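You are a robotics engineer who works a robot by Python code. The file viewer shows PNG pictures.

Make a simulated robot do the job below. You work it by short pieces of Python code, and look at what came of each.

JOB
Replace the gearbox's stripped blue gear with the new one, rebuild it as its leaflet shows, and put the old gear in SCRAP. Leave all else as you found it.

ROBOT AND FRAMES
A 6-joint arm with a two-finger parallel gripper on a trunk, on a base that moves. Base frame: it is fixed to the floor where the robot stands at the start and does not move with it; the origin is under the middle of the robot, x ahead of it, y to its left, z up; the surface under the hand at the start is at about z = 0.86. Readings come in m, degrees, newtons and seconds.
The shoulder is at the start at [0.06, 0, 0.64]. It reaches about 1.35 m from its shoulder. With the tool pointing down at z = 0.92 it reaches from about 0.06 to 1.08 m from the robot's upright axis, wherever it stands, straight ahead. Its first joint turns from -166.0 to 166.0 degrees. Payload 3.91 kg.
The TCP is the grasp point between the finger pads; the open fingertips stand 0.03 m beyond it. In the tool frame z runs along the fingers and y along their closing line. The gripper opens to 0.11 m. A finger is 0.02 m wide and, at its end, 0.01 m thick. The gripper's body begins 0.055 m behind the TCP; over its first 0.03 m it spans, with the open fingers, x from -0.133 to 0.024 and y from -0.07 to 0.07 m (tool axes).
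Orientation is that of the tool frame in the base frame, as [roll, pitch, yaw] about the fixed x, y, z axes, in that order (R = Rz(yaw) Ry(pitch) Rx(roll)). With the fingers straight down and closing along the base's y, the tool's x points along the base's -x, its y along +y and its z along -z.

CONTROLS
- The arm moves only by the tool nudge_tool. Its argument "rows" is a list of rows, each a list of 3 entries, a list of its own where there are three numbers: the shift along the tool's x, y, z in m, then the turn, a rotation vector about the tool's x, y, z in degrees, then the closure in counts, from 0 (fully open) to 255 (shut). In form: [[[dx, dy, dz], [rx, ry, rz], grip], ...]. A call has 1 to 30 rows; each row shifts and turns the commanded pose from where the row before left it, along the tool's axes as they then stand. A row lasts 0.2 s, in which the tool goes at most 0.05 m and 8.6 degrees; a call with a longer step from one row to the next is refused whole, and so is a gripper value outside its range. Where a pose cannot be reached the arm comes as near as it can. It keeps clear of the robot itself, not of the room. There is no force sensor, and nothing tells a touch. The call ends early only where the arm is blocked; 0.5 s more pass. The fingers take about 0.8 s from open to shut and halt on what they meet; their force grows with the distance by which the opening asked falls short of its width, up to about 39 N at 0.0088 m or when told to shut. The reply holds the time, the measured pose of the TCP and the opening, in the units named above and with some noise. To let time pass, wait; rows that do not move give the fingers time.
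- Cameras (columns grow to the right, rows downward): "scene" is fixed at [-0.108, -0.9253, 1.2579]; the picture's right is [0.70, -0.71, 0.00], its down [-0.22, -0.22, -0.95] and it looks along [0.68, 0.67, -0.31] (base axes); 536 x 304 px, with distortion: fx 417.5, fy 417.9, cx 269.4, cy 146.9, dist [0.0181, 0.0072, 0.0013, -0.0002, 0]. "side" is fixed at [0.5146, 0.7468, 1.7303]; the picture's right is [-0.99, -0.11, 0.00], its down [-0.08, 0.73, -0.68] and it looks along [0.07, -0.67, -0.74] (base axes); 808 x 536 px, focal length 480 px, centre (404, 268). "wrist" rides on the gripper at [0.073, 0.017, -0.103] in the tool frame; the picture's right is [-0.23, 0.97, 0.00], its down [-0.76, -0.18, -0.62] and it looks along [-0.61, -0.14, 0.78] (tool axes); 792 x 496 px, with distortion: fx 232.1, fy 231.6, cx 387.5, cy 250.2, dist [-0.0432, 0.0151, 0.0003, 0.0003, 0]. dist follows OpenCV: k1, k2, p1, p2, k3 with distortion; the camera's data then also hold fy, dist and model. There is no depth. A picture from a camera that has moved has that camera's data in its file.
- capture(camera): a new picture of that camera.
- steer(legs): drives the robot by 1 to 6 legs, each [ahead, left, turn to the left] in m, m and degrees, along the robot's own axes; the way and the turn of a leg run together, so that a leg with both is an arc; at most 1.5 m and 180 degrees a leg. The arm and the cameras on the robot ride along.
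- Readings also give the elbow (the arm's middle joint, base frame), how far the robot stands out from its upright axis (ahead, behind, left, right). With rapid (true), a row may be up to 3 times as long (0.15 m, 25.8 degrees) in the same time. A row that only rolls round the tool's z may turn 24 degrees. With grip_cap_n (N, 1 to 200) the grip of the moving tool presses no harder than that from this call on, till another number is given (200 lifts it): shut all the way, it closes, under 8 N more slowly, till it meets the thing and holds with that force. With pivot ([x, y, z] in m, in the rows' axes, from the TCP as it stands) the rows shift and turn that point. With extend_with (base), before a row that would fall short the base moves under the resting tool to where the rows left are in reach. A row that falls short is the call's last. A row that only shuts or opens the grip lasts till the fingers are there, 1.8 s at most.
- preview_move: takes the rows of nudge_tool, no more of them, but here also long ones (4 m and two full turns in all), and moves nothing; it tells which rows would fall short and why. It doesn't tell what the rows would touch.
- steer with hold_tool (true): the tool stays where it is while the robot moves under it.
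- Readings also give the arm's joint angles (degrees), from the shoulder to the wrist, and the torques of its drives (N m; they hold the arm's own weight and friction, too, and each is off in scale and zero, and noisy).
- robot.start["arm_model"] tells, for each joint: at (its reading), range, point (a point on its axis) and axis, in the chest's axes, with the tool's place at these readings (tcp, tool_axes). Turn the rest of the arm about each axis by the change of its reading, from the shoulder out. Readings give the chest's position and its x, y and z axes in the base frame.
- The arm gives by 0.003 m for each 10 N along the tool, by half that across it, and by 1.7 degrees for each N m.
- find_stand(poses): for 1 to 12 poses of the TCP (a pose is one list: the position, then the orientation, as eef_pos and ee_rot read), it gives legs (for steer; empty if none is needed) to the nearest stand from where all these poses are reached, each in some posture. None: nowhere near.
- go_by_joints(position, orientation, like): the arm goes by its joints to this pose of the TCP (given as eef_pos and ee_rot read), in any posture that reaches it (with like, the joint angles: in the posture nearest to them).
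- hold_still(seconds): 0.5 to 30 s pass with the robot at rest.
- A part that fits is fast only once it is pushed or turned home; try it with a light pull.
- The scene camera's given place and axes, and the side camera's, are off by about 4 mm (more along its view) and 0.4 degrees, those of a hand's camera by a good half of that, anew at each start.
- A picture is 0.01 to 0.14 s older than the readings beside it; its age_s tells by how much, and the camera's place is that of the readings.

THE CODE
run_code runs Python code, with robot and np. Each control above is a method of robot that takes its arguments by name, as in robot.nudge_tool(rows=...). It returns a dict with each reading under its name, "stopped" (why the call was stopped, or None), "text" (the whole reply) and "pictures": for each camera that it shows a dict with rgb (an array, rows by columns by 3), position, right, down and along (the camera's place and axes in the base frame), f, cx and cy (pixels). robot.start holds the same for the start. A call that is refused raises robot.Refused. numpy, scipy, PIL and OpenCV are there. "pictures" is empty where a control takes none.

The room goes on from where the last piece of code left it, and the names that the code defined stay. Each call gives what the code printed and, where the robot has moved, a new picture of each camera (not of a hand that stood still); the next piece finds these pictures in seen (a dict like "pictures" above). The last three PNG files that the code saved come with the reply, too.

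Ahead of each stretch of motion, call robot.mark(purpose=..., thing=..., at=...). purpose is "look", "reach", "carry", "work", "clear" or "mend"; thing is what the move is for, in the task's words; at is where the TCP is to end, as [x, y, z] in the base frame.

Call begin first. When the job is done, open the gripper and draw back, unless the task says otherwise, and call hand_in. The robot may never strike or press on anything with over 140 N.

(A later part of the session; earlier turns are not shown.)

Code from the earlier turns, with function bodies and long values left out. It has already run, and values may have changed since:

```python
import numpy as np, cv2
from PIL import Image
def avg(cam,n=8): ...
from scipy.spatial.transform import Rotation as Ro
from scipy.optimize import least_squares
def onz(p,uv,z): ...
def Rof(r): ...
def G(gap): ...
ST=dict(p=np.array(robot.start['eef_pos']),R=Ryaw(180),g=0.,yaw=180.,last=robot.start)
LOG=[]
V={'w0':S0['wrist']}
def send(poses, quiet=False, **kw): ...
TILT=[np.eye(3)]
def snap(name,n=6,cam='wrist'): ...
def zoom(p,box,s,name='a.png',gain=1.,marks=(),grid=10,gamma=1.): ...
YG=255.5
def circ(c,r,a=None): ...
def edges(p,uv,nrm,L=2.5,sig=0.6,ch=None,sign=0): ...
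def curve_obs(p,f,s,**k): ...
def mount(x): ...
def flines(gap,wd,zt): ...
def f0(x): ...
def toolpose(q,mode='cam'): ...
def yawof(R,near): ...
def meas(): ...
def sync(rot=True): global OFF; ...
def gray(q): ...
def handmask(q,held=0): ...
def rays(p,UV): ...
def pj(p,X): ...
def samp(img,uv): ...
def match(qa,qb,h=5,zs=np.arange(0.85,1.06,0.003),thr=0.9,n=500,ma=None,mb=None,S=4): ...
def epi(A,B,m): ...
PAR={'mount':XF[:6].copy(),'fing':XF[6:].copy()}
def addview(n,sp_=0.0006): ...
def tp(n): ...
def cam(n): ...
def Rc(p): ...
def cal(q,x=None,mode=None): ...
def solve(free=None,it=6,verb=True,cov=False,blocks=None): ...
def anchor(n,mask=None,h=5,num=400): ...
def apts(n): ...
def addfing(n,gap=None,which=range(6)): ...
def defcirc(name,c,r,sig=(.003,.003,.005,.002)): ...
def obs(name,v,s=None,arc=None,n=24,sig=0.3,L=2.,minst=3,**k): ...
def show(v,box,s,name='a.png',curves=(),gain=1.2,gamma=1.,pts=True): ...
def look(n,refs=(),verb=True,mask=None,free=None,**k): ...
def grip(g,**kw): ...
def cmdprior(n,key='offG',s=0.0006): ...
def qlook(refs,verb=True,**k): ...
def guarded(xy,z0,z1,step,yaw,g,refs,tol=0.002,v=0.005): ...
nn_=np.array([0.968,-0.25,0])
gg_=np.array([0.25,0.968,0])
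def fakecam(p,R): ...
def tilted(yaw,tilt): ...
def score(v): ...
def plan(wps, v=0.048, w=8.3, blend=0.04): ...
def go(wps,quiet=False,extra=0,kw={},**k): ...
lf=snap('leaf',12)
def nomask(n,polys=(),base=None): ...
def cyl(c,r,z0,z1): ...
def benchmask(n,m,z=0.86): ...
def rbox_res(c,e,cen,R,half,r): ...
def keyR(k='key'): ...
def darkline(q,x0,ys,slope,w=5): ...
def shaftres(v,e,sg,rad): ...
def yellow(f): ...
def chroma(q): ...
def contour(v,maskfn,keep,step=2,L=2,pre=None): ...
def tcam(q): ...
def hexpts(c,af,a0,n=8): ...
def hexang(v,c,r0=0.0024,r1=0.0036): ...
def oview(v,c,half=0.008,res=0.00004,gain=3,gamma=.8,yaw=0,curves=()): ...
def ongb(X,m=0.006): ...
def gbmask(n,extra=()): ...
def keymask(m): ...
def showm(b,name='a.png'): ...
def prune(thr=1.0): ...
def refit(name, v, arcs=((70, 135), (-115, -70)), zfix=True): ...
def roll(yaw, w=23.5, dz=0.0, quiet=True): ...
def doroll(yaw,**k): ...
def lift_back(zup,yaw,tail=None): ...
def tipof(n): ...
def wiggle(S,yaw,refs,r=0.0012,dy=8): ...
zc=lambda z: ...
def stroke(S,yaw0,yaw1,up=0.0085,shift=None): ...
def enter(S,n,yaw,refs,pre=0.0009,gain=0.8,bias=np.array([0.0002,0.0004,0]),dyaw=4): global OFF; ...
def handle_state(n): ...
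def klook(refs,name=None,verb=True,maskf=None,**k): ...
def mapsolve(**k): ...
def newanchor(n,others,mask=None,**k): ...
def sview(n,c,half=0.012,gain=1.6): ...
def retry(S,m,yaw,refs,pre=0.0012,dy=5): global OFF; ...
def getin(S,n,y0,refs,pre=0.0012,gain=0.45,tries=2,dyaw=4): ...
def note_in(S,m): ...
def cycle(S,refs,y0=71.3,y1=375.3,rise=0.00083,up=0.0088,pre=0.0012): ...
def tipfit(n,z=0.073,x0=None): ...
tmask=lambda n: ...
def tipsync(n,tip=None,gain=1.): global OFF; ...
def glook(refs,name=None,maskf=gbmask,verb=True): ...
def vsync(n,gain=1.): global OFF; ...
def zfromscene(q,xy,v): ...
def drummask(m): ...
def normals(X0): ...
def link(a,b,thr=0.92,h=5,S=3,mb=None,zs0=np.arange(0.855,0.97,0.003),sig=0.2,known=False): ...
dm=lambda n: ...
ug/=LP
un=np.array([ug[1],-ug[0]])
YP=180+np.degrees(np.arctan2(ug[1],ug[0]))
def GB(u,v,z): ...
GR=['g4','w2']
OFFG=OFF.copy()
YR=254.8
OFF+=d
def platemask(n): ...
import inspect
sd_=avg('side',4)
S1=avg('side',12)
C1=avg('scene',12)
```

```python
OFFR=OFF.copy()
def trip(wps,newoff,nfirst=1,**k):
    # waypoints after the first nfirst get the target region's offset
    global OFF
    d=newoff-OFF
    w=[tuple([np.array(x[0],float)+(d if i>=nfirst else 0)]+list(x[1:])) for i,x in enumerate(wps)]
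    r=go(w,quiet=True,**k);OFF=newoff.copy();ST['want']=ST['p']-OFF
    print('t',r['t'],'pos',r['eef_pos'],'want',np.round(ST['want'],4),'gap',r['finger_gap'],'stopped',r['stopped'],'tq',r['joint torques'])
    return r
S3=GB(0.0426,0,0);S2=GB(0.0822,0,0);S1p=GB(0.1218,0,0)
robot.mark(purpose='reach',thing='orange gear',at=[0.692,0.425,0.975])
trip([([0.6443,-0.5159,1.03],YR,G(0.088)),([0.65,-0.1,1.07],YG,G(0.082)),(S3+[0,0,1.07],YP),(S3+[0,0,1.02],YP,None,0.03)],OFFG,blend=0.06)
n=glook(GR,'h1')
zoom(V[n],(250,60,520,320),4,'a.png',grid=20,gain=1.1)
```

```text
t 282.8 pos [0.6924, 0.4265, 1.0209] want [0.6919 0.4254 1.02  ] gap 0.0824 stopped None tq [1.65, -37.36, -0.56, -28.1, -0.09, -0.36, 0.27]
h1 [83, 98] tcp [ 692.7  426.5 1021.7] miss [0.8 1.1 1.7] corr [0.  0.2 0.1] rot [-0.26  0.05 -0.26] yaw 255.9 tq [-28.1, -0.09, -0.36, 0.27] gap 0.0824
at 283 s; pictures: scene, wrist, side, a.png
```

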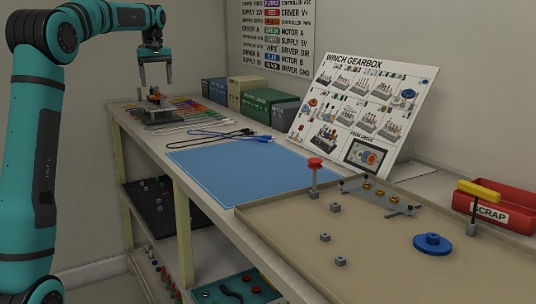

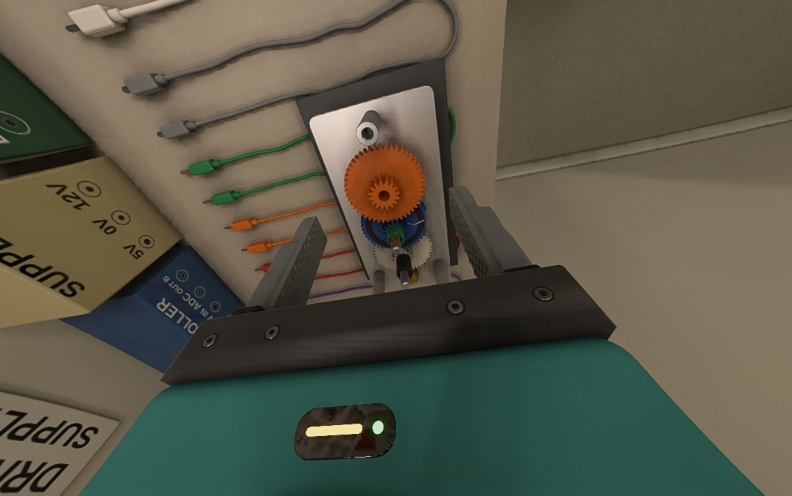

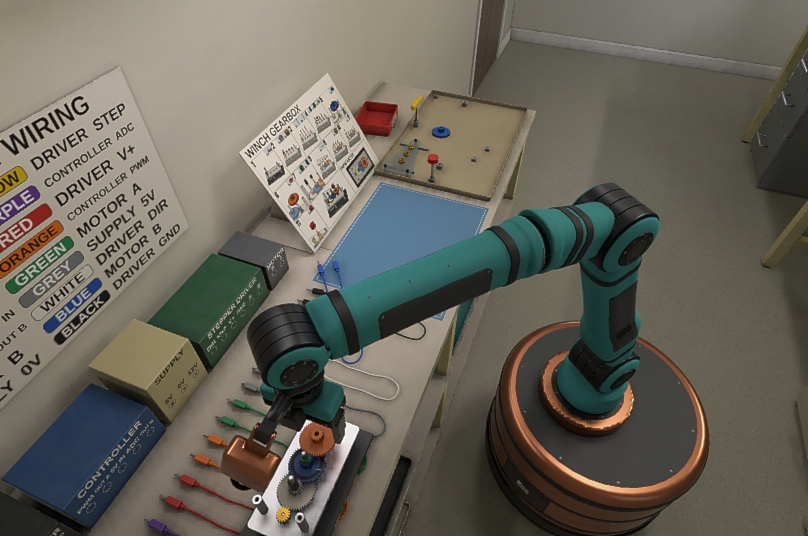

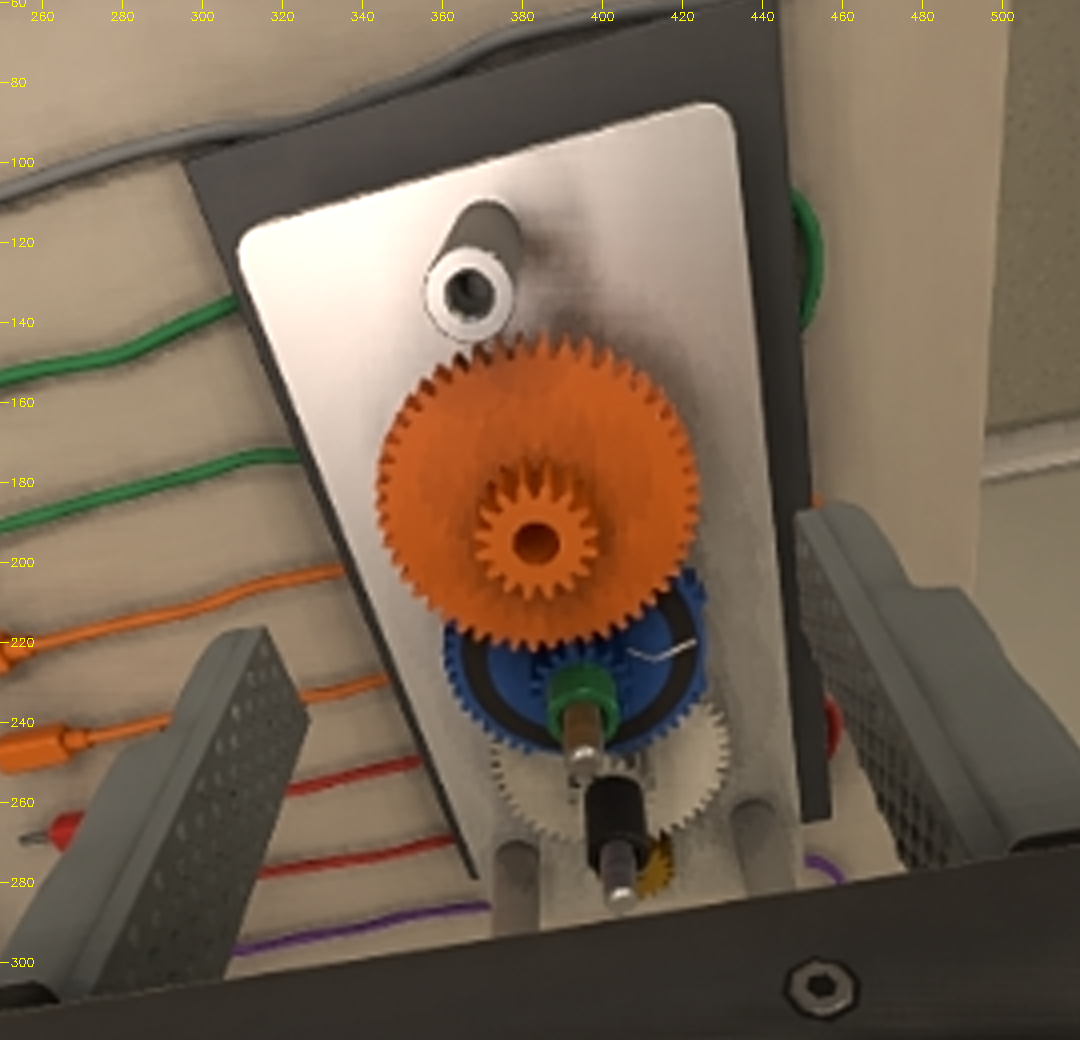

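```python
def gearprof(N,m,ph,a,bl=0.0):
    # radius of a trapezoid/involute-like outline at angles a; tooth centre at ph
    rp=N*m/2;t=np.abs(((a-ph)*N/(2*np.pi)+.5)%1-.5)*np.pi*m   # arc distance from the tooth's centre
    h=(np.pi*m/4-bl-t)/np.tan(np.radians(20))
    return rp+np.clip(h,-1.25*m,m)
def gearline(c,N,m,ph,k=8,bl=0.0002):
    a=np.linspace(0,2*np.pi,N*k,endpoint=False);r=gearprof(N,m,np.radians(ph),a,bl)
    return np.array(c)+np.c_[r*np.cos(a),r*np.sin(a),0*a]
def polar(c_,cen,rs,a):
    X=np.array(cen)+np.stack([rs[:,None]*np.cos(a),rs[:,None]*np.sin(a),0*rs[:,None]*a],-1)
    uv=pj(c_,X).astype(np.float32);return cv2.remap(c_['f32'].astype(np.float32),uv[...,0],uv[...,1],cv2.INTER_CUBIC)
V['h1'].update({k:v for k,v in avg('wrist',16).items() if k in('rgb','f32')})
ims=[oview('h1',S3+[0,0,z],half=0.036,res=0.00012,gain=1.3,gamma=.9,yaw=YP,curves=[circ(S3+[0,0,z],r) for r in rr]) for z,rr in((0.951,[.03125]),(0.964,[.0042,.01125]))]
Image.fromarray(np.hstack(ims)).save('a.png')
ims=[oview(v,S3+[0,0,0.964],half=0.02,res=0.0001,gain=1.3,gamma=.9,yaw=YP,curves=[circ(S3+[0,0,0.964],r) for r in (.0042,.01125)]) for v in('g4','g5','g6','g7')]
Image.fromarray(np.hstack(ims)).save('b.png')
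print(np.round(tp('g7')[0],4),np.round(tp('g6')[0],4),np.round(tp('g5')[0],4))
```

```text
[0.7026 0.4674 1.0397] [0.7024 0.4687 1.001 ] [0.7026 0.468  0.9941]
at 283 s; pictures: a.png, b.png
```

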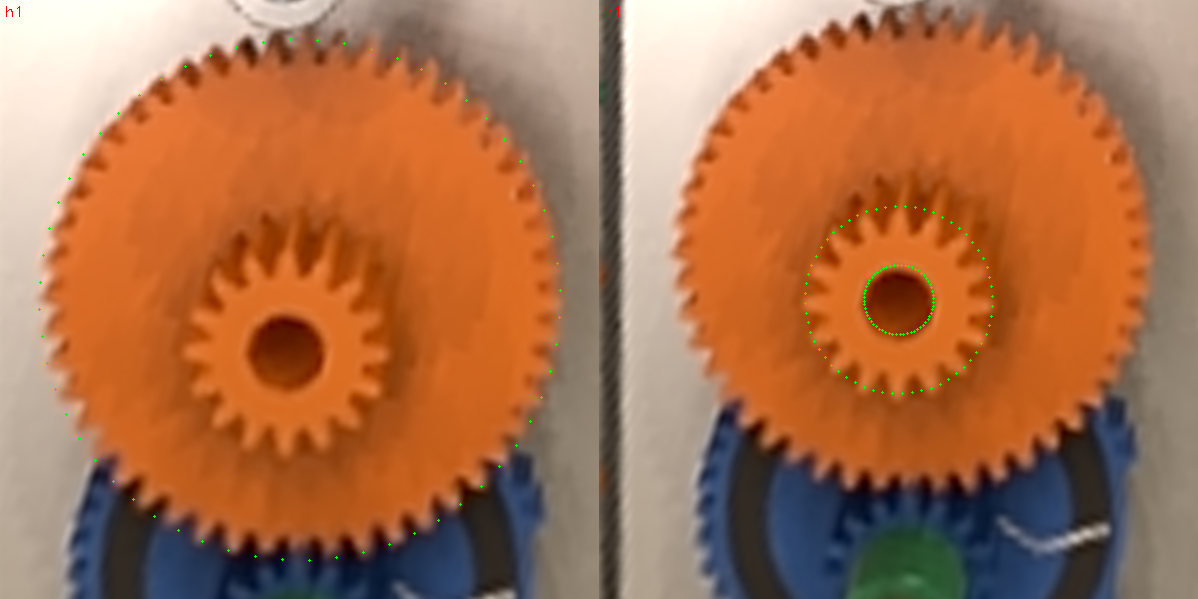

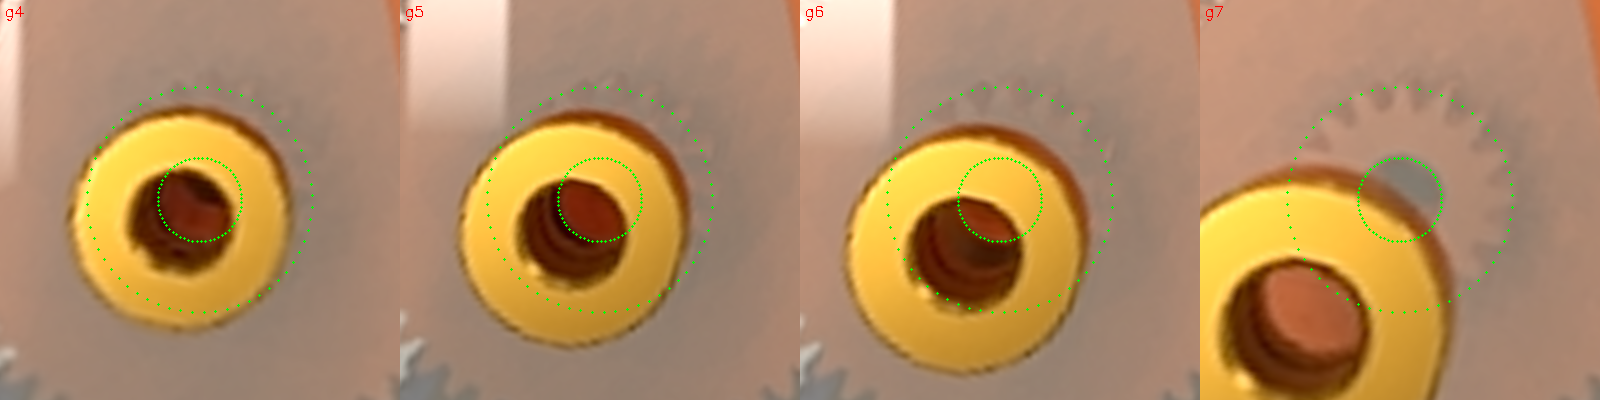

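```python
vsync('h1')
go([(S3+[0,0,0.9755],YP,G(0.074),0.025)])
n=glook(GR,'h2')
V[n].update({k:v for k,v in avg('wrist',16).items() if k in('rgb','f32')})
zoom(V[n],(280,110,500,320),5,'a.png',grid=20,gain=1.1)
ims=[oview(n,S3+[0,0,z],half=0.036,res=0.00012,gain=1.3,gamma=.9,yaw=YP,curves=[circ(S3+[0,0,z],r) for r in rr]) for z,rr in((0.951,[.03125]),(0.9645,[.0042,.01125]))]
Image.fromarray(np.hstack(ims)).save('b.png')
```

```text
n 3 t 283.9 pos [690.8 424.6 973.3] miss [-1.1 -0.8 -2.2] rot [-0.34  0.18  0.15] gap 0.0737 j7 -42.1 tq [0.92, -38.06, 0.06, -27.98, 0.0, -0.46, 0.37]
h2 [56, 57] tcp [690.4 425.2 974.2] miss [-1.5 -0.2 -1.3] corr [-0.4  0.6  0.8] rot [-0.4   0.14  0.18] yaw 255.9 tq [-27.98, 0.0, -0.46, 0.37] gap 0.0737
at 284 s; pictures: scene, wrist, side, a.png, b.png
```

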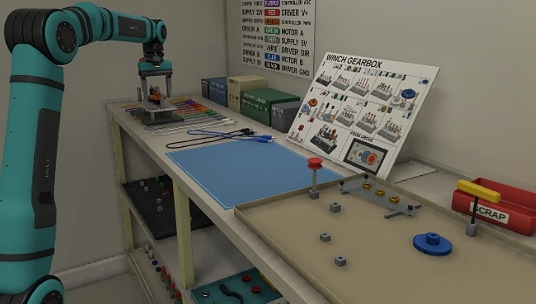

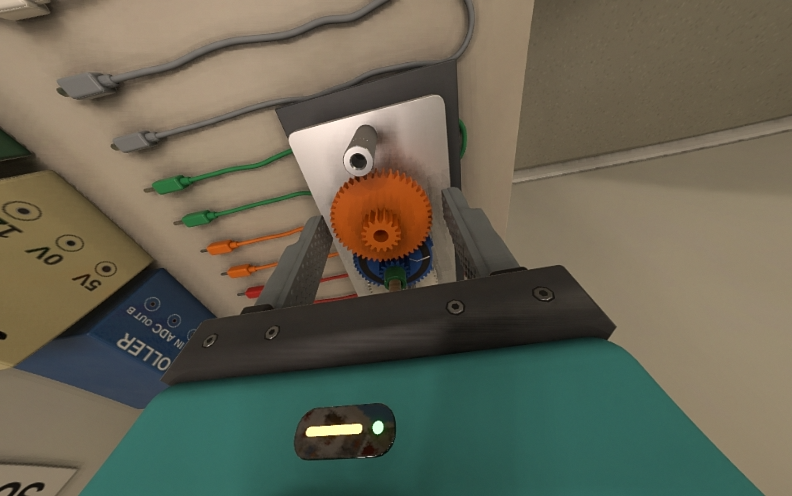

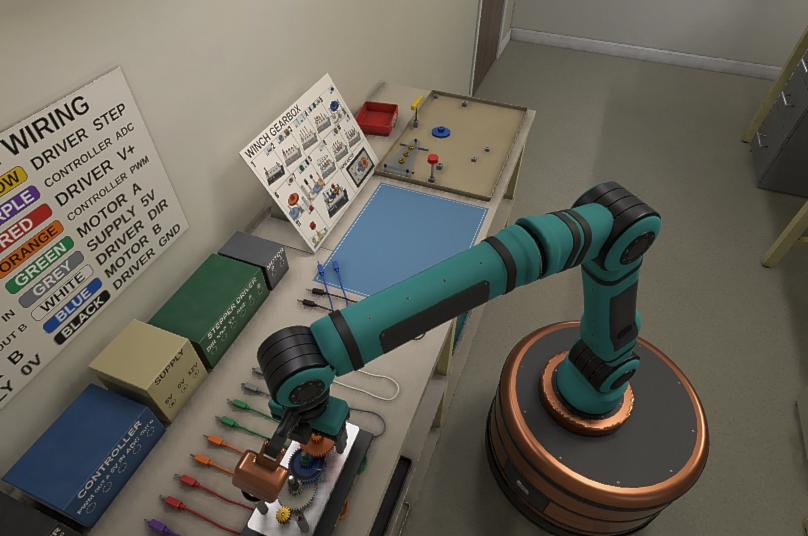

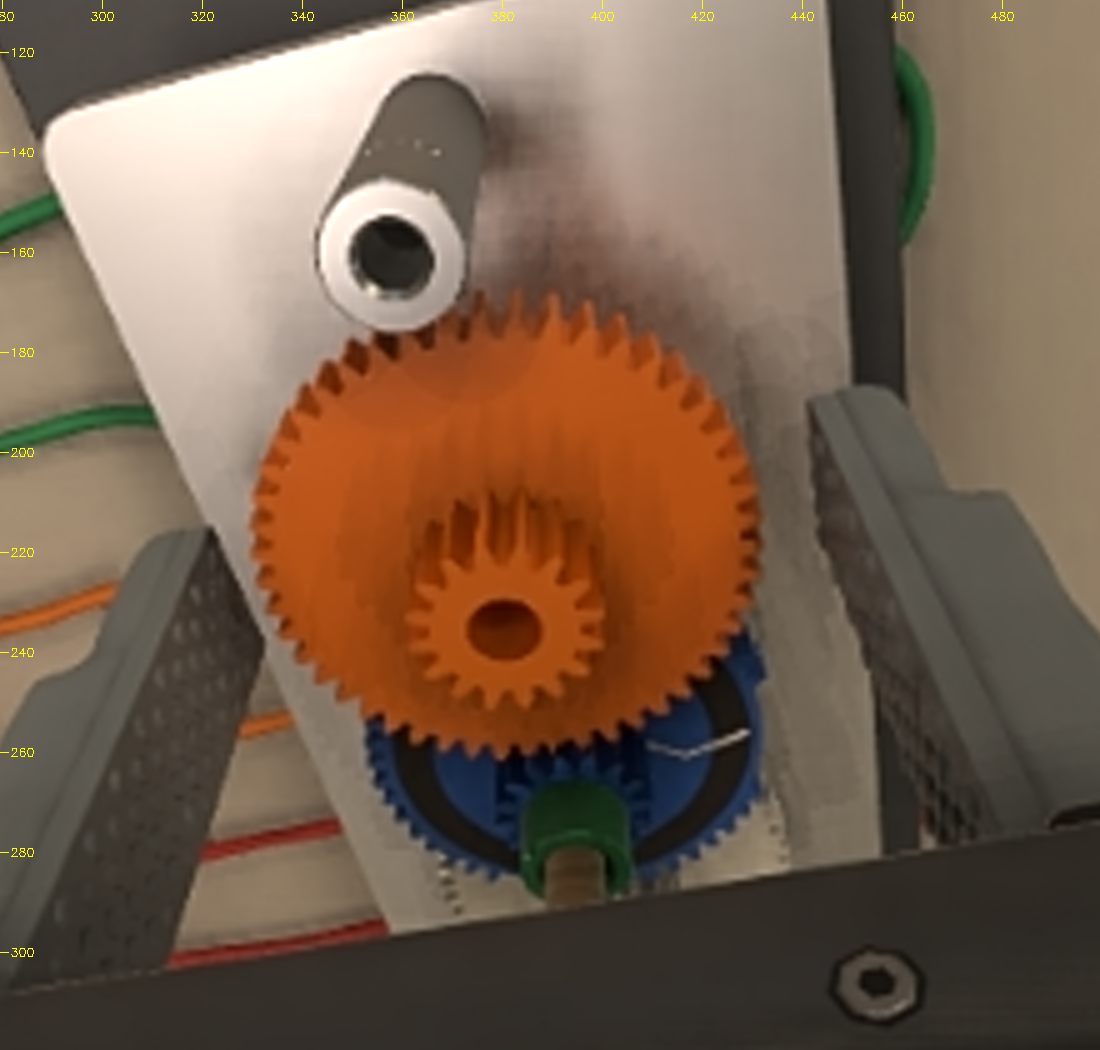

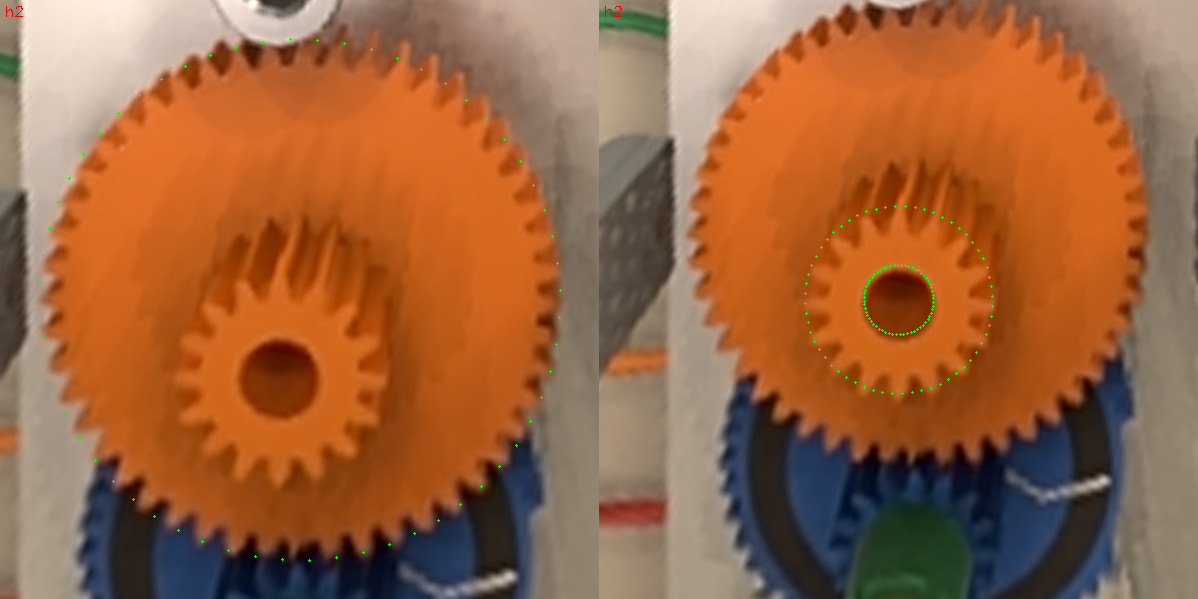

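```python
defcirc('ob',S3+[0,0,0.9645],0.0044);defcirc('pC',GB(0,0,0.966),0.0035);defcirc('pCo',GB(0,0,0.966),0.0065)
for it in range(3):
    for v in('h1','h2'):
        obs('ob',v,L=1.5);obs('pC',v,L=1.5);obs('pCo',v,L=1.5,arc=(-60,200))
    solve(free=['c:ob','c:pC','c:pCo'],verb=False)
for k in('ob','pC','pCo'):print(k,np.round(PAR['c:'+k]*1e3,2))
def gearfit(c_,cen,N,m,arcs=((0,360),),ch=(1,1,1),free_z=False,ph0=None,verb=True,fixc=False):
    # the tooth pattern's phase along the pitch circle gives the phase and (by its drift) the centre
    cen=np.array(cen,float);rp=N*m/2
    a=np.radians(np.concatenate([np.arange(x,y,360/N/16) for x,y in arcs]));a=a[:len(a)//16*16]
    for it in range(1 if fixc else 4):
        Pm=(polar(c_,cen,rp+np.array([-.3,0,.3])*m,a)@np.array(ch,float)).mean(0)
        seg=Pm.reshape(-1,16);aa=a.reshape(-1,16)
        seg=seg-np.polyval(np.polyfit([0,15],seg[:,[0,15]].T,1),np.arange(16)[:,None]).T
        z=((seg-seg.mean(1,keepdims=True))*np.exp(1j*N*aa)).mean(1);am=aa.mean(1)
        if fixc: break
        w=np.abs(z);w=np.minimum(w,np.median(w));p0=np.angle((z/np.abs(z)*w).sum())
        d=np.angle(z*np.exp(-1j*p0))/N*rp
        A_=np.c_[np.ones(len(am)),-np.sin(am),np.cos(am)]
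        x=least_squares(lambda x:(A_@x-d)*w/w.max()/0.0001,[0,0,0],loss='soft_l1',x_scale=1e-4).x
        cen[:2]+=x[1:]
    w=np.abs(z);w=np.minimum(w,np.median(w));p0=np.angle((z/np.abs(z)*w).sum());d=np.angle(z*np.exp(-1j*p0))/N*rp
    ph=np.degrees(p0/N)%(360/N)
    if verb: print('cen',np.round(cen*1e3,2),'phase',round(ph,2),'mad mm',np.round(np.median(np.abs(d))*1e3,2),'amp',np.median(np.abs(z)).round(1))
    return cen,ph
OR=(1,0,-1)
for v in('h1','h2'):
    for z in(0.950,0.951,0.952):
        gearfit(cam(v),np.r_[PAR['c:ob'][:2],z],48,0.00124,ch=OR)
    gearfit(cam(v),PAR['c:ob'][:3],16,0.00124,ch=(1,0,0))
    gearfit(cam(v),S2+[0,0,0.9535],16,0.00124,ch=(0,0,1),arcs=((150,345),),fixc=True)
p,R=tp('h2');print('bore in tool',np.round(R.T@(PAR['c:ob'][:3]-p)*1e3,2))
c,ph=gearfit(cam('h2'),np.r_[PAR['c:ob'][:2],0.951],48,0.00124,ch=OR)
show('h2',(320,140,450,300),7,'a.png',curves=[gearline(c,48,0.00124,ph),'ob','pC','pCo'],pts=False);
```

```text
ob [691.7  425.31 965.7    4.18]
pC [681.18 384.07 967.75   3.75]
pCo [681.13 384.08 967.32   6.46]
cen [691.97 425.69 950.  ] phase 0.3 mad mm 0.07 amp 5.1
cen [691.76 425.32 951.  ] phase 0.3 mad mm 0.07 amp 5.5
cen [691.55 424.95 952.  ] phase 0.3 mad mm 0.07 amp 5.8
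cen [691.69 425.22 965.7 ] phase 8.06 mad mm 0.02 amp 14.0
cen [701.56 463.78 953.5 ] phase 7.6 mad mm 0.85 amp 4.8
cen [692.07 426.14 950.  ] phase 0.26 mad mm 0.07 amp 6.5
cen [691.78 425.61 951.  ] phase 0.25 mad mm 0.08 amp 6.8
cen [691.49 425.09 952.  ] phase 0.25 mad mm 0.09 amp 6.8
cen [691.62 425.3  965.7 ] phase 8.15 mad mm 0.04 amp 11.5
cen [701.56 463.78 953.5 ] phase 5.41 mad mm 0.81 amp 4.4
bore in tool [-0.5  -1.25  8.47]
cen [691.78 425.61 951.  ] phase 0.25 mad mm 0.08 amp 6.8
at 284 s; pictures: a.png
```

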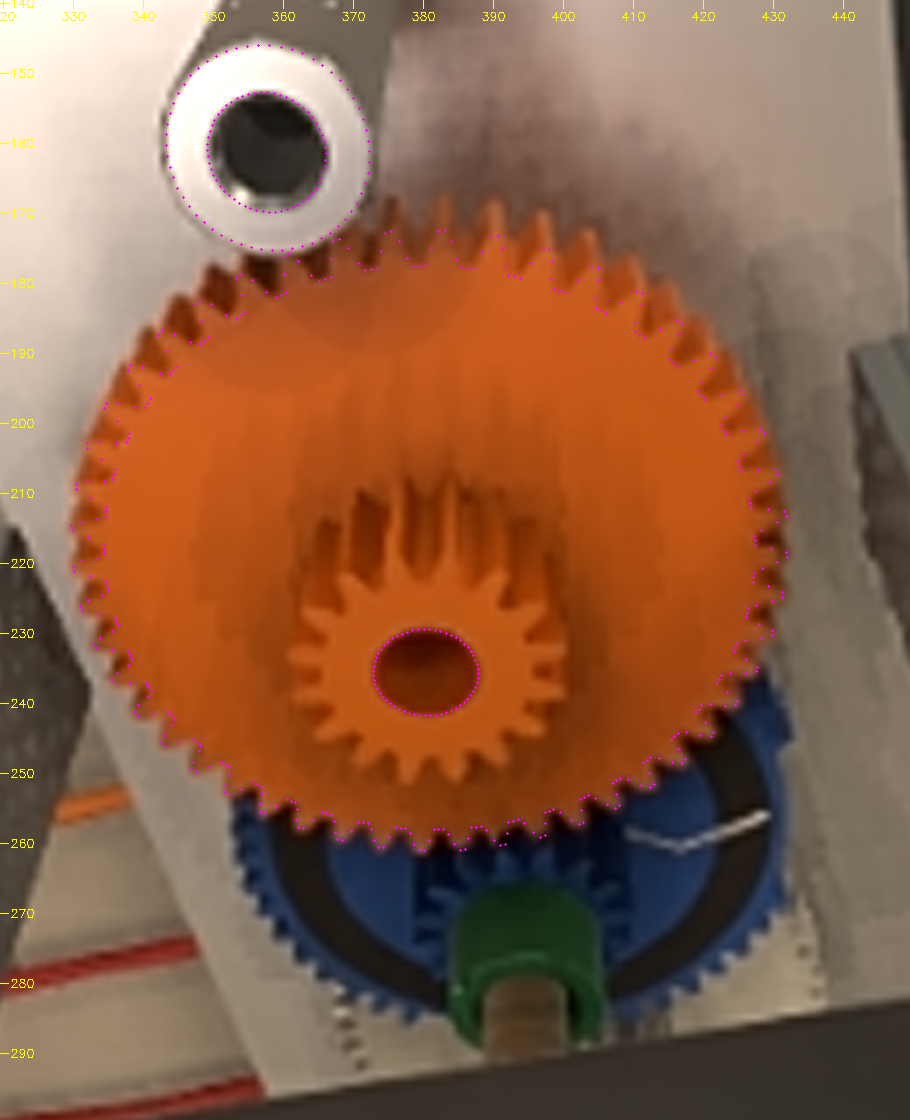

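```python
OC=PAR['c:ob'][:3].copy();S3=np.r_[OC[:2],0]
vsync('h2')
go([(S3+[0,0,0.9752],YP,G(0.068))])
n=glook(GR,'h3')
def intool(n,X): p,R=tp(n);return np.round(R.T@(np.array(X)-p)*1e3,2)
x=refit('ob',n,arcs=((0,170),(180,350)));print(np.round(x*1e3,2),intool(n,x))
```

```text
n 1 t 284.6 pos [694.  426.  974.6] miss [ 2.3  0.7 -0.6] rot [-0.34  0.2   0.33] gap 0.0681 j7 -42.2 tq [1.91, -38.45, -0.5, -28.47, -0.07, -0.38, 0.38]
h3 [56, 58] tcp [693.  424.9 975. ] miss [ 1.3 -0.4 -0.2] corr [-1.  -1.   0.4] rot [-0.41  0.17  0.2 ] yaw 255.9 tq [-28.47, -0.07, -0.38, 0.38] gap 0.0681
[691.66 425.22 965.7 ] [-0.03  1.39  9.29]
at 285 s; pictures: scene, wrist, side
```

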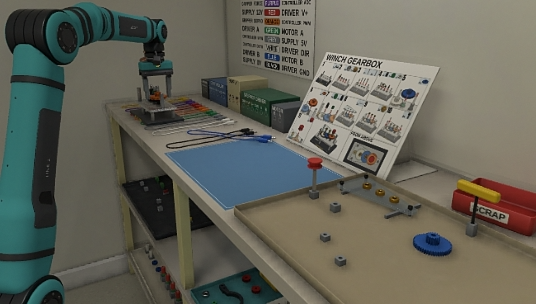

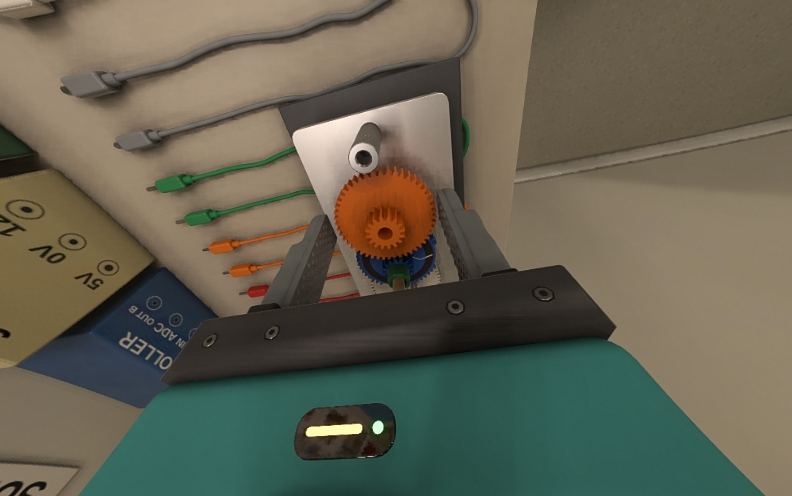

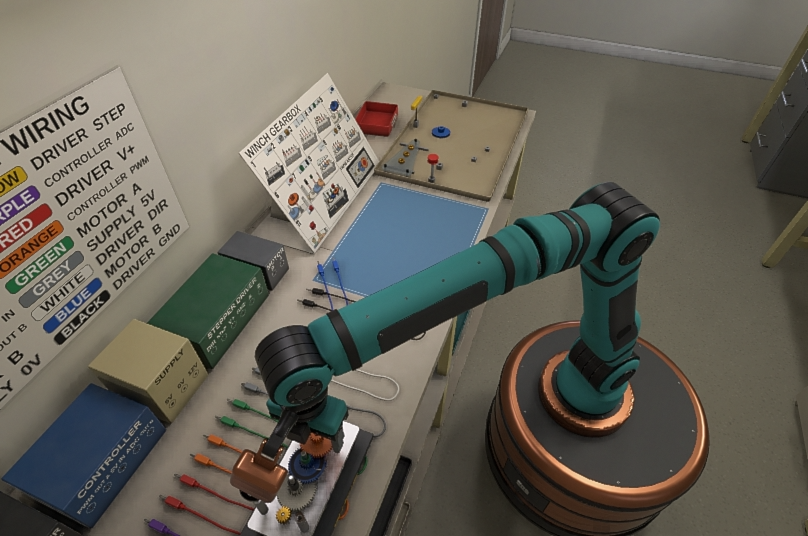

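```python
am=robot.start['arm_model'];print(am)
names=[n for n in V if 'v:'+n in PAR and 'mask' in V[n]]
def logidx(n):
    q=V[n]
    for i,l in enumerate(LOG):
        if np.allclose(l['cmd'],q['cmd'],atol=1e-9) and np.allclose(l['r']['eef_pos'],q['eef']): return i
prev=None
for n in names:
    i=logidx(n);p,R=tp(n);q=V[n]
    if prev and i is not None and prev[1] is not None and i-prev[1]==1:
        dc=q['cmd']-V[prev[0]]['cmd'];da=p-tp(prev[0])[0]
        dy=Ro.from_matrix(q['cmdR']@V[prev[0]]['cmdR'].T).magnitude()*57.3
        if np.linalg.norm(dc)<0.06: print(n,'rows',LOG[i]['n'],'dcmd',np.round(dc*1e3,1),'dact',np.round(da*1e3,1),'drot',round(dy),'err',np.round((p-q['cmd'])*1e3,1),'tq',LOG[i]['r']['joint torques'][:4])
    prev=(n,i)
```

```text
{'at': [-36.99, 2.44, 0.0, 82.21, -0.11, 95.2, 36.98], 'range': [[-164.0, 164.0], [-84.0, 118.0], [0.0, 0.0], [2.0, 147.0], [-164.0, 164.0], [-115.0, 115.0], [-172.0, 172.0]], 'point': [[-0.0014, -0.0007, -0.1493], [-0.0018, -0.0009, 0.0007], [0.0038, 0.0034, 0.1784], [0.0537, 0.0413, 0.5912], [0.1893, 0.1435, 0.6541], [0.4851, 0.3664, 0.6898], [0.4855, 0.3665, 0.6198]], 'axis': [[0.0028, 0.0014, -1.0], [-0.6017, 0.7987, -0.0006], [0.0, 0.0, 0.0], [-0.6017, 0.7987, -0.0006], [0.795, 0.599, 0.0962], [-0.6016, 0.7988, -0.0025], [0.006, 0.0013, -1.0]], 'slides': [False, False, False, False, False, False, False], 'tcp': [0.4863, 0.3667, 0.4849], 'tool_axes': [[-1.0, 0.0, -0.006], [0.0, 1.0, 0.0013], [0.006, 0.0013, -1.0]]}
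v22 rows 5 dcmd [ -0.3   0.1 -15.5] dact [ -0.7   0.2 -15.2] drot 0 err [-1.9 -1.7  0.7] tq [2.0, -39.39, -0.04, -28.37]
k2 rows 4 dcmd [ -2.4  -4.4 -28.3] dact [ -3.6  -5.5 -29.1] drot 0 err [-1.1  0.3 -2. ] tq [1.64, -35.48, 0.26, -27.96]
v25 rows 4 dcmd [ 1.3  0.9 -1.3] dact [1.2 0.3 0.2] drot 0 err [-1.2 -0.3 -0.4] tq [1.23, -34.51, -0.15, -27.94]
v26 rows 7 dcmd [ 0.1  0.7 -7.5] dact [ 0.3  0.1 -6.5] drot 0 err [-1.  -0.9  0.6] tq [2.08, -31.58, -0.44, -25.78]
v27 rows 4 dcmd [0. 0. 0.] dact [-0.   0.2 -0.1] drot 15 err [-1.  -0.8  0.4] tq [1.43, -32.08, 0.14, -25.55]
v28 rows 5 dcmd [0. 0. 0.] dact [ 0.7  0.  -0.2] drot 45 err [-0.3 -0.7  0.2] tq [2.25, -32.97, -0.82, -25.04]
v29 rows 12 dcmd [0. 0. 0.] dact [-1.3  0.1  1. ] drot 120 err [-1.6 -0.7  1.2] tq [3.54, -31.42, -0.35, -24.15]
v30 rows 16 dcmd [ 0.  0. 13.] dact [1.  0.4 9.9] drot 60 err [-0.5 -0.3 -1.9] tq [2.09, -34.96, -0.21, -27.79]
v31 rows 6 dcmd [ -0.7  -0.6 -11.6] dact [-0.6 -0.3 -6. ] drot 6 err [-0.4  0.   3.8] tq [1.3, -27.58, -0.1, -21.98]
v32 rows 6 dcmd [0.  1.  0.3] dact [ 0.2  0.3 -4. ] drot 3 err [-0.2 -0.7 -0.5] tq [1.56, -32.79, 0.07, -25.93]
v34 rows 6 dcmd [ 0.8  0.1 -7.5] dact [ 1.   0.1 -6.1] drot 0 err [-0.5 -0.1 -0.6] tq [1.86, -33.6, -0.37, -26.16]
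v36 rows 6 dcmd [ 0.1  0.6 -7.7] dact [-0.2  0.9 -6.9] drot 0 err [-0.8 -0.7 -0.6] tq [1.33, -32.88, -0.6, -26.74]
v38 rows 6 dcmd [ 0.1 -0.3 -7.7] dact [ 0.2  0.3 -7. ] drot 0 err [-0.5  0.1 -0.7] tq [1.51, -34.42, -0.59, -27.53]
v40 rows 6 dcmd [-0.3  0.  -8. ] dact [-1.1 -0.1 -6.4] drot 0 err [-1.1 -0.3 -0.3] tq [0.96, -32.63, -0.63, -25.49]
v42 rows 6 dcmd [ 0.2 -0.  -7.7] dact [ 0.1  0.6 -7.5] drot 0 err [-0.7 -0.1 -1. ] tq [1.45, -35.41, -0.23, -28.05]
v43 rows 3 dcmd [ 0.   0.  -1.5] dact [-0.3 -0.2 -0.1] drot 0 err [-1.  -0.3  0.5] tq [1.03, -32.77, -0.82, -26.05]
v45 rows 5 dcmd [ -0.2   1.8 -20.7] dact [ -1.2   1.7 -21.2] drot 0 err [-1.8 -1.1 -2. ] tq [1.87, -45.13, 0.46, -28.25]
v46 rows 6 dcmd [ 0.8  0.2 -8.1] dact [ 0.7  0.9 -6.8] drot 0 err [-2.  -0.4 -0.7] tq [2.06, -43.64, -0.1, -26.31]
v48 rows 6 dcmd [-0.4  0.3 -7.8] dact [-0.4  0.7 -6.6] drot 0 err [-1.  -0.8 -0.4] tq [1.79, -42.74, -0.02, -26.76]
v50 rows 6 dcmd [-0.2 -0.  -7.6] dact [-0.2 -0.1 -6.3] drot 0 err [-1.  -1.1 -0.4] tq [1.59, -42.03, -0.29, -25.49]
v52 rows 6 dcmd [-0.5 -0.4 -7.3] dact [-1.1 -1.2 -1.9] drot 0 err [-1.1 -1.2  2.7] tq [2.0, -38.55, -0.53, -22.03]
v53 rows 7 dcmd [0.7 1.2 0. ] dact [ 0.4  1.4 -3.7] drot 0 err [-1.5 -1.  -1. ] tq [1.34, -42.55, -0.2, -26.95]
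v55 rows 6 dcmd [-0.1 -0.  -8.3] dact [ 0.2 -0.  -7.7] drot 0 err [-1.4 -1.3 -0.7] tq [1.98, -41.83, -0.46, -24.56]
v57 rows 6 dcmd [-0.1 -0.  -8. ] dact [ 0.3  0.4 -6.9] drot 0 err [-1.  -0.8 -0.9] tq [2.1, -42.94, -0.29, -26.87]
v58 rows 9 dcmd [0. 0. 0.] dact [-0.6 -1.6  0.5] drot 180 err [-1.6 -2.3 -0.5] tq [1.38, -42.02, -0.34, -26.59]
v60 rows 7 dcmd [ 0.2  0.1 -9.6] dact [-0.7 -0.1 -9.2] drot 0 err [-1.8 -1.1 -0.8] tq [-0.56, -49.07, 0.26, -25.7]
v62 rows 6 dcmd [ 0.5 -0.2 -8.2] dact [ 1.4 -0.7 -7.1] drot 0 err [-1.7 -1.  -0.5] tq [2.5, -47.99, -0.5, -26.4]
v64 rows 6 dcmd [-0.1 -0.1 -8. ] dact [-0.  -0.4 -7.1] drot 0 err [-1.6 -0.9 -0.5] tq [2.22, -46.64, -0.39, -24.88]
v66 rows 6 dcmd [ 0.3  0.1 -8. ] dact [ 0.9  0.5 -7.1] drot 0 err [-1.7 -0.8 -0.5] tq [0.78, -47.65, -0.49, -25.31]
v68 rows 6 dcmd [ 0.2  0.2 -8.2] dact [ 0.4  0.2 -7.6] drot 0 err [-2.1 -1.3 -0.4] tq [1.8, -47.36, -0.48, -25.53]
v70 rows 6 dcmd [ 0.  -0.4 -8.1] dact [-0.3 -0.7 -7.2] drot 0 err [-2.3 -0.5 -0.5] tq [1.93, -48.75, 0.16, -25.09]
v73 rows 5 dcmd [ -5.9  -0.  -21.3] dact [ -5.4  -0.1 -20.7] drot 0 err [ 3.1 -2.7 -2.1] tq [1.59, -51.97, 0.19, -28.42]
v74 rows 6 dcmd [-0.3  0.1 -8.3] dact [-0.1  1.1 -8.1] drot 0 err [ 3.3 -1.7 -1.9] tq [-1.2, -52.2, -0.61, -26.62]
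v75 rows 4 dcmd [  0.1   0.4 -17.5] dact [ -0.    0.2 -16.2] drot 0 err [ 3.1 -1.8 -0.6] tq [-1.95, -50.18, -0.77, -26.39]
v77 rows 5 dcmd [ -2.1  -1.  -33.9] dact [ -2.9  -1.6 -33.9] drot 0 err [-0.9 -1.2 -0.6] tq [1.21, -37.85, -0.44, -28.28]
g2 rows 1 dcmd [0. 0. 0.] dact [ 0.  -0.   0.2] drot 0 err [-0.9 -1.2 -0.4] tq [1.82, -38.4, -1.07, -28.22]
t10 rows 4 dcmd [ -3.1  -0.6 -31.2] dact [ -4.3  -1.5 -29.5] drot 0 err [ 3.6 -1.   0.8] tq [2.21, -26.74, -0.44, -27.94]
v80 rows 6 dcmd [  1.1   1.1 -12.2] dact [  0.8   0.9 -13. ] drot 0 err [ 3.3 -1.2 -0. ] tq [1.31, -28.19, -0.48, -28.53]
t11 rows 4 dcmd [  0.    0.  -10.8] dact [  0.4  -0.3 -10. ] drot 0 err [ 3.6 -1.5  0.8] tq [2.04, -27.39, -0.39, -27.45]
v83 rows 6 dcmd [ -0.4   0.8 -46.9] dact [  0.    1.1 -47.2] drot 0 err [ 0.2 -1.5  0.2] tq [2.32, -42.21, -0.09, -28.45]
g5 rows 1 dcmd [0. 0. 0.] dact [-0.5 -0.5  0.2] drot 0 err [-0.2 -2.   0.4] tq [1.84, -41.24, -0.49, -29.18]
g6 rows 6 dcmd [0. 0. 8.] dact [-0.3  0.6  6.9] drot 0 err [-0.5 -1.4 -0.7] tq [1.7, -42.21, -0.85, -29.12]
g7 rows 6 dcmd [ 0.  0. 38.] dact [ 0.2 -1.2 38.7] drot 0 err [-0.3 -2.6 -0. ] tq [1.64, -42.82, -0.08, -28.89]
h2 rows 3 dcmd [ -0.8  -1.1 -46.2] dact [ -2.3  -1.3 -47.6] drot 0 err [-0.9 -0.7  0.7] tq [0.92, -38.06, 0.06, -27.98]
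h3 rows 1 dcmd [1.3 0.1 1. ] dact [ 2.6 -0.2  0.8] drot 0 err [ 0.4 -1.1  0.5] tq [1.91, -38.45, -0.5, -28.47]
at 285 s; pictures: none, as the robot has not moved
```

```python
def ease(d,n=3,g=None,dyaw=0,extra=0,**kw):
    # small move spread over n rows
    p0=ST['p'].copy();y0=ST['yaw'];g=ST['g'] if g is None else g;g0=ST['g']
    ss=list(np.arange(1,n+1)/n)+[1]*extra
    r=send([(p0+np.array(d)*s,TILT[0]@tilted(y0+dyaw*s,ST['tilt']),g0+(g-g0)*s) for s in ss],quiet=True,**kw);ST['yaw']=y0+dyaw;return r
NN=np.r_[un,0];UU=np.r_[ug,0]
ease(-0.0009*NN,3)
n=glook(GR,'h4');x=refit('ob',n,arcs=((0,170),(180,350)));t=intool(n,x);print(np.round(x*1e3,2),t)
if abs(t[1])<0.7:
    grip(255,grip_cap_n=20)
    n=glook(GR,'h5');x=refit('ob',n,arcs=((0,170),(180,350)));print(np.round(x*1e3,2),intool(n,x))
    gearfit(cam(n),np.r_[x[:2],0.9515],48,0.00124,ch=OR);gearfit(cam(n),x,16,0.00124,ch=(1,0,0))
zoom(V[n],(280,110,500,320),5,'a.png',grid=20,gain=1.1);
```

```text
h4 [55, 55] tcp [691.5 425.4 974.3] miss [-0.2  0.1 -0.9] corr [-0.1 -0.5  1.3] rot [-0.48  0.15  0.18] yaw 255.9 tq [-28.56, 0.05, -0.4, 0.27] gap 0.0681
[691.51 425.25 965.7 ] [ 0.05 -0.07  8.59]
grip 255 gap 0.0564 t 286.2 [0.6925, 0.4256, 0.9744] [1.45, -39.01, 0.11, -29.18, 0.06, -0.52, 0.29]
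h5 [56, 58] tcp [691.5 425.2 974.4] miss [-0.2 -0.1 -0.8] corr [-1.1 -0.5  0.3] rot [-0.37  0.05  0.21] yaw 255.9 tq [-29.18, 0.06, -0.52, 0.29] gap 0.0564
[691.64 425.33 965.7 ] [-0.18 -0.07  8.7 ]
cen [691.62 425.37 951.5 ] phase 0.44 mad mm 0.11 amp 4.9
cen [691.61 425.29 965.7 ] phase 8.25 mad mm 0.04 amp 11.4
at 286 s; pictures: scene, wrist, side, a.png
```

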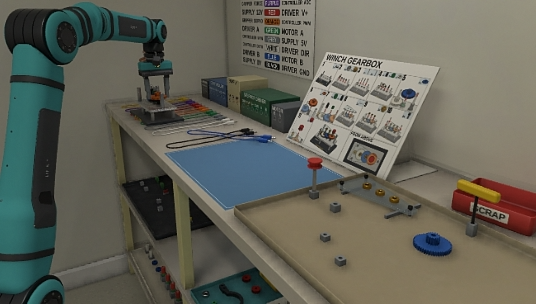

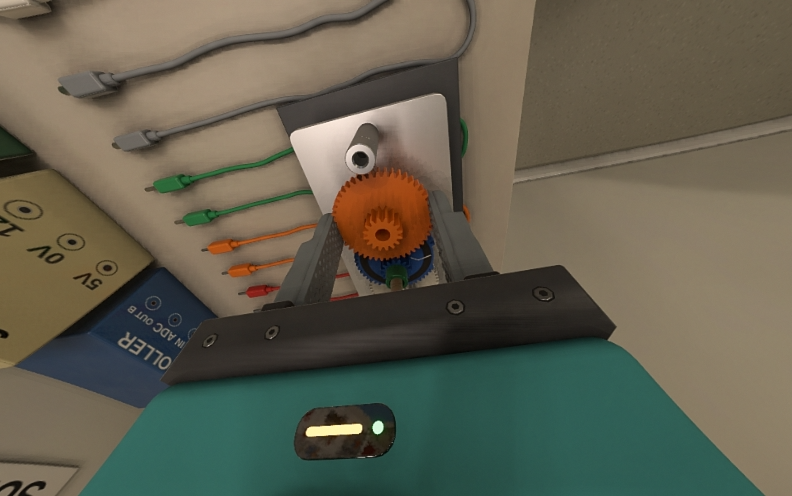

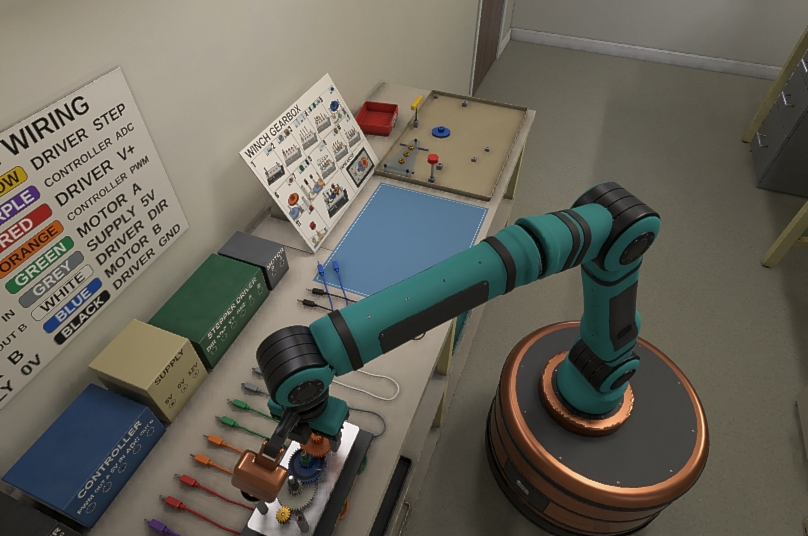

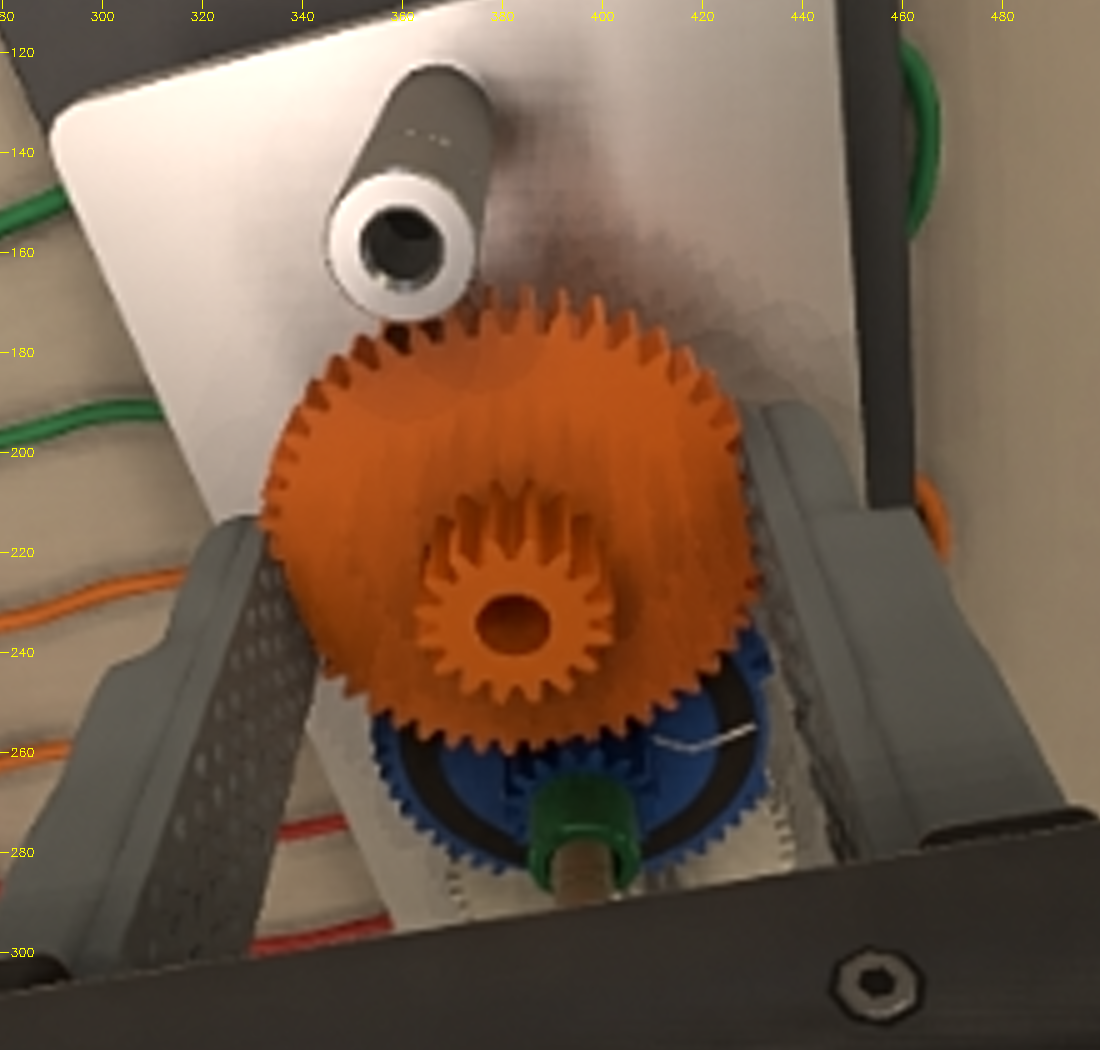

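```python
S1s=avg('side',4)
for uv in[(381,183),(488,209),(442,317),(313,279),(425,330),(333,262),(404,322),(360,300)]:
    X=onz(S1s,uv,0.861);print(uv,np.round(X,3),'g',round(X@gg_,3),'n',round(X@nn_,3))
robot.mark(purpose='carry',thing='orange gear',at=[0.60,-0.05,0.893])
ST['want']=tp('h5')[0];OFF=ST['p']-ST['want']
w0_=ST['want'].copy()
go([(w0_+[0,0,0.012],None,None,0.004),(w0_+[0,0,0.05],None,None,0.012)],blend=0.003)
n=glook(GR,'h6')
zoom(V[n],(280,60,500,320),4,'a.png',grid=20,gain=1.1);
zoom(avg('side',8),(240,395,380,536),7,'b.png',gain=1.2);zoom(avg('scene',12),(125,55,195,135),12,'c.png',gain=1.6);
```

```text
(381, 183) [ 0.706 -0.38   0.861] g -0.192 n 0.779
(488, 209) [ 0.394 -0.297  0.861] g -0.189 n 0.456
(442, 317) [0.501 0.09  0.861] g 0.212 n 0.462
(313, 279) [0.816 0.01  0.861] g 0.214 n 0.788
(425, 330) [0.536 0.13  0.861] g 0.26 n 0.486
(333, 262) [ 0.78  -0.051  0.861] g 0.146 n 0.768
(404, 322) [0.584 0.113 0.861] g 0.256 n 0.537
(360, 300) [0.693 0.062 0.861] g 0.233 n 0.655
n 7 t 288.0 pos [ 692.8  425.5 1024.2] miss [ 1.2  0.3 -0.2] rot [-0.36 -0.03  0.3 ] gap 0.0563 j7 -42.2 tq [1.54, -38.38, -0.39, -28.06, -0.01, -0.21, 0.29]
h6 [85, 100] tcp [ 692.2  425.6 1023.7] miss [ 0.6  0.4 -0.7] corr [-0.6  0.1 -0.5] rot [-0.35  0.09  0.22] yaw 255.9 tq [-28.06, -0.01, -0.21, 0.29] gap 0.0563
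at 288 s; pictures: scene, wrist, side, a.png, b.png, c.png
```

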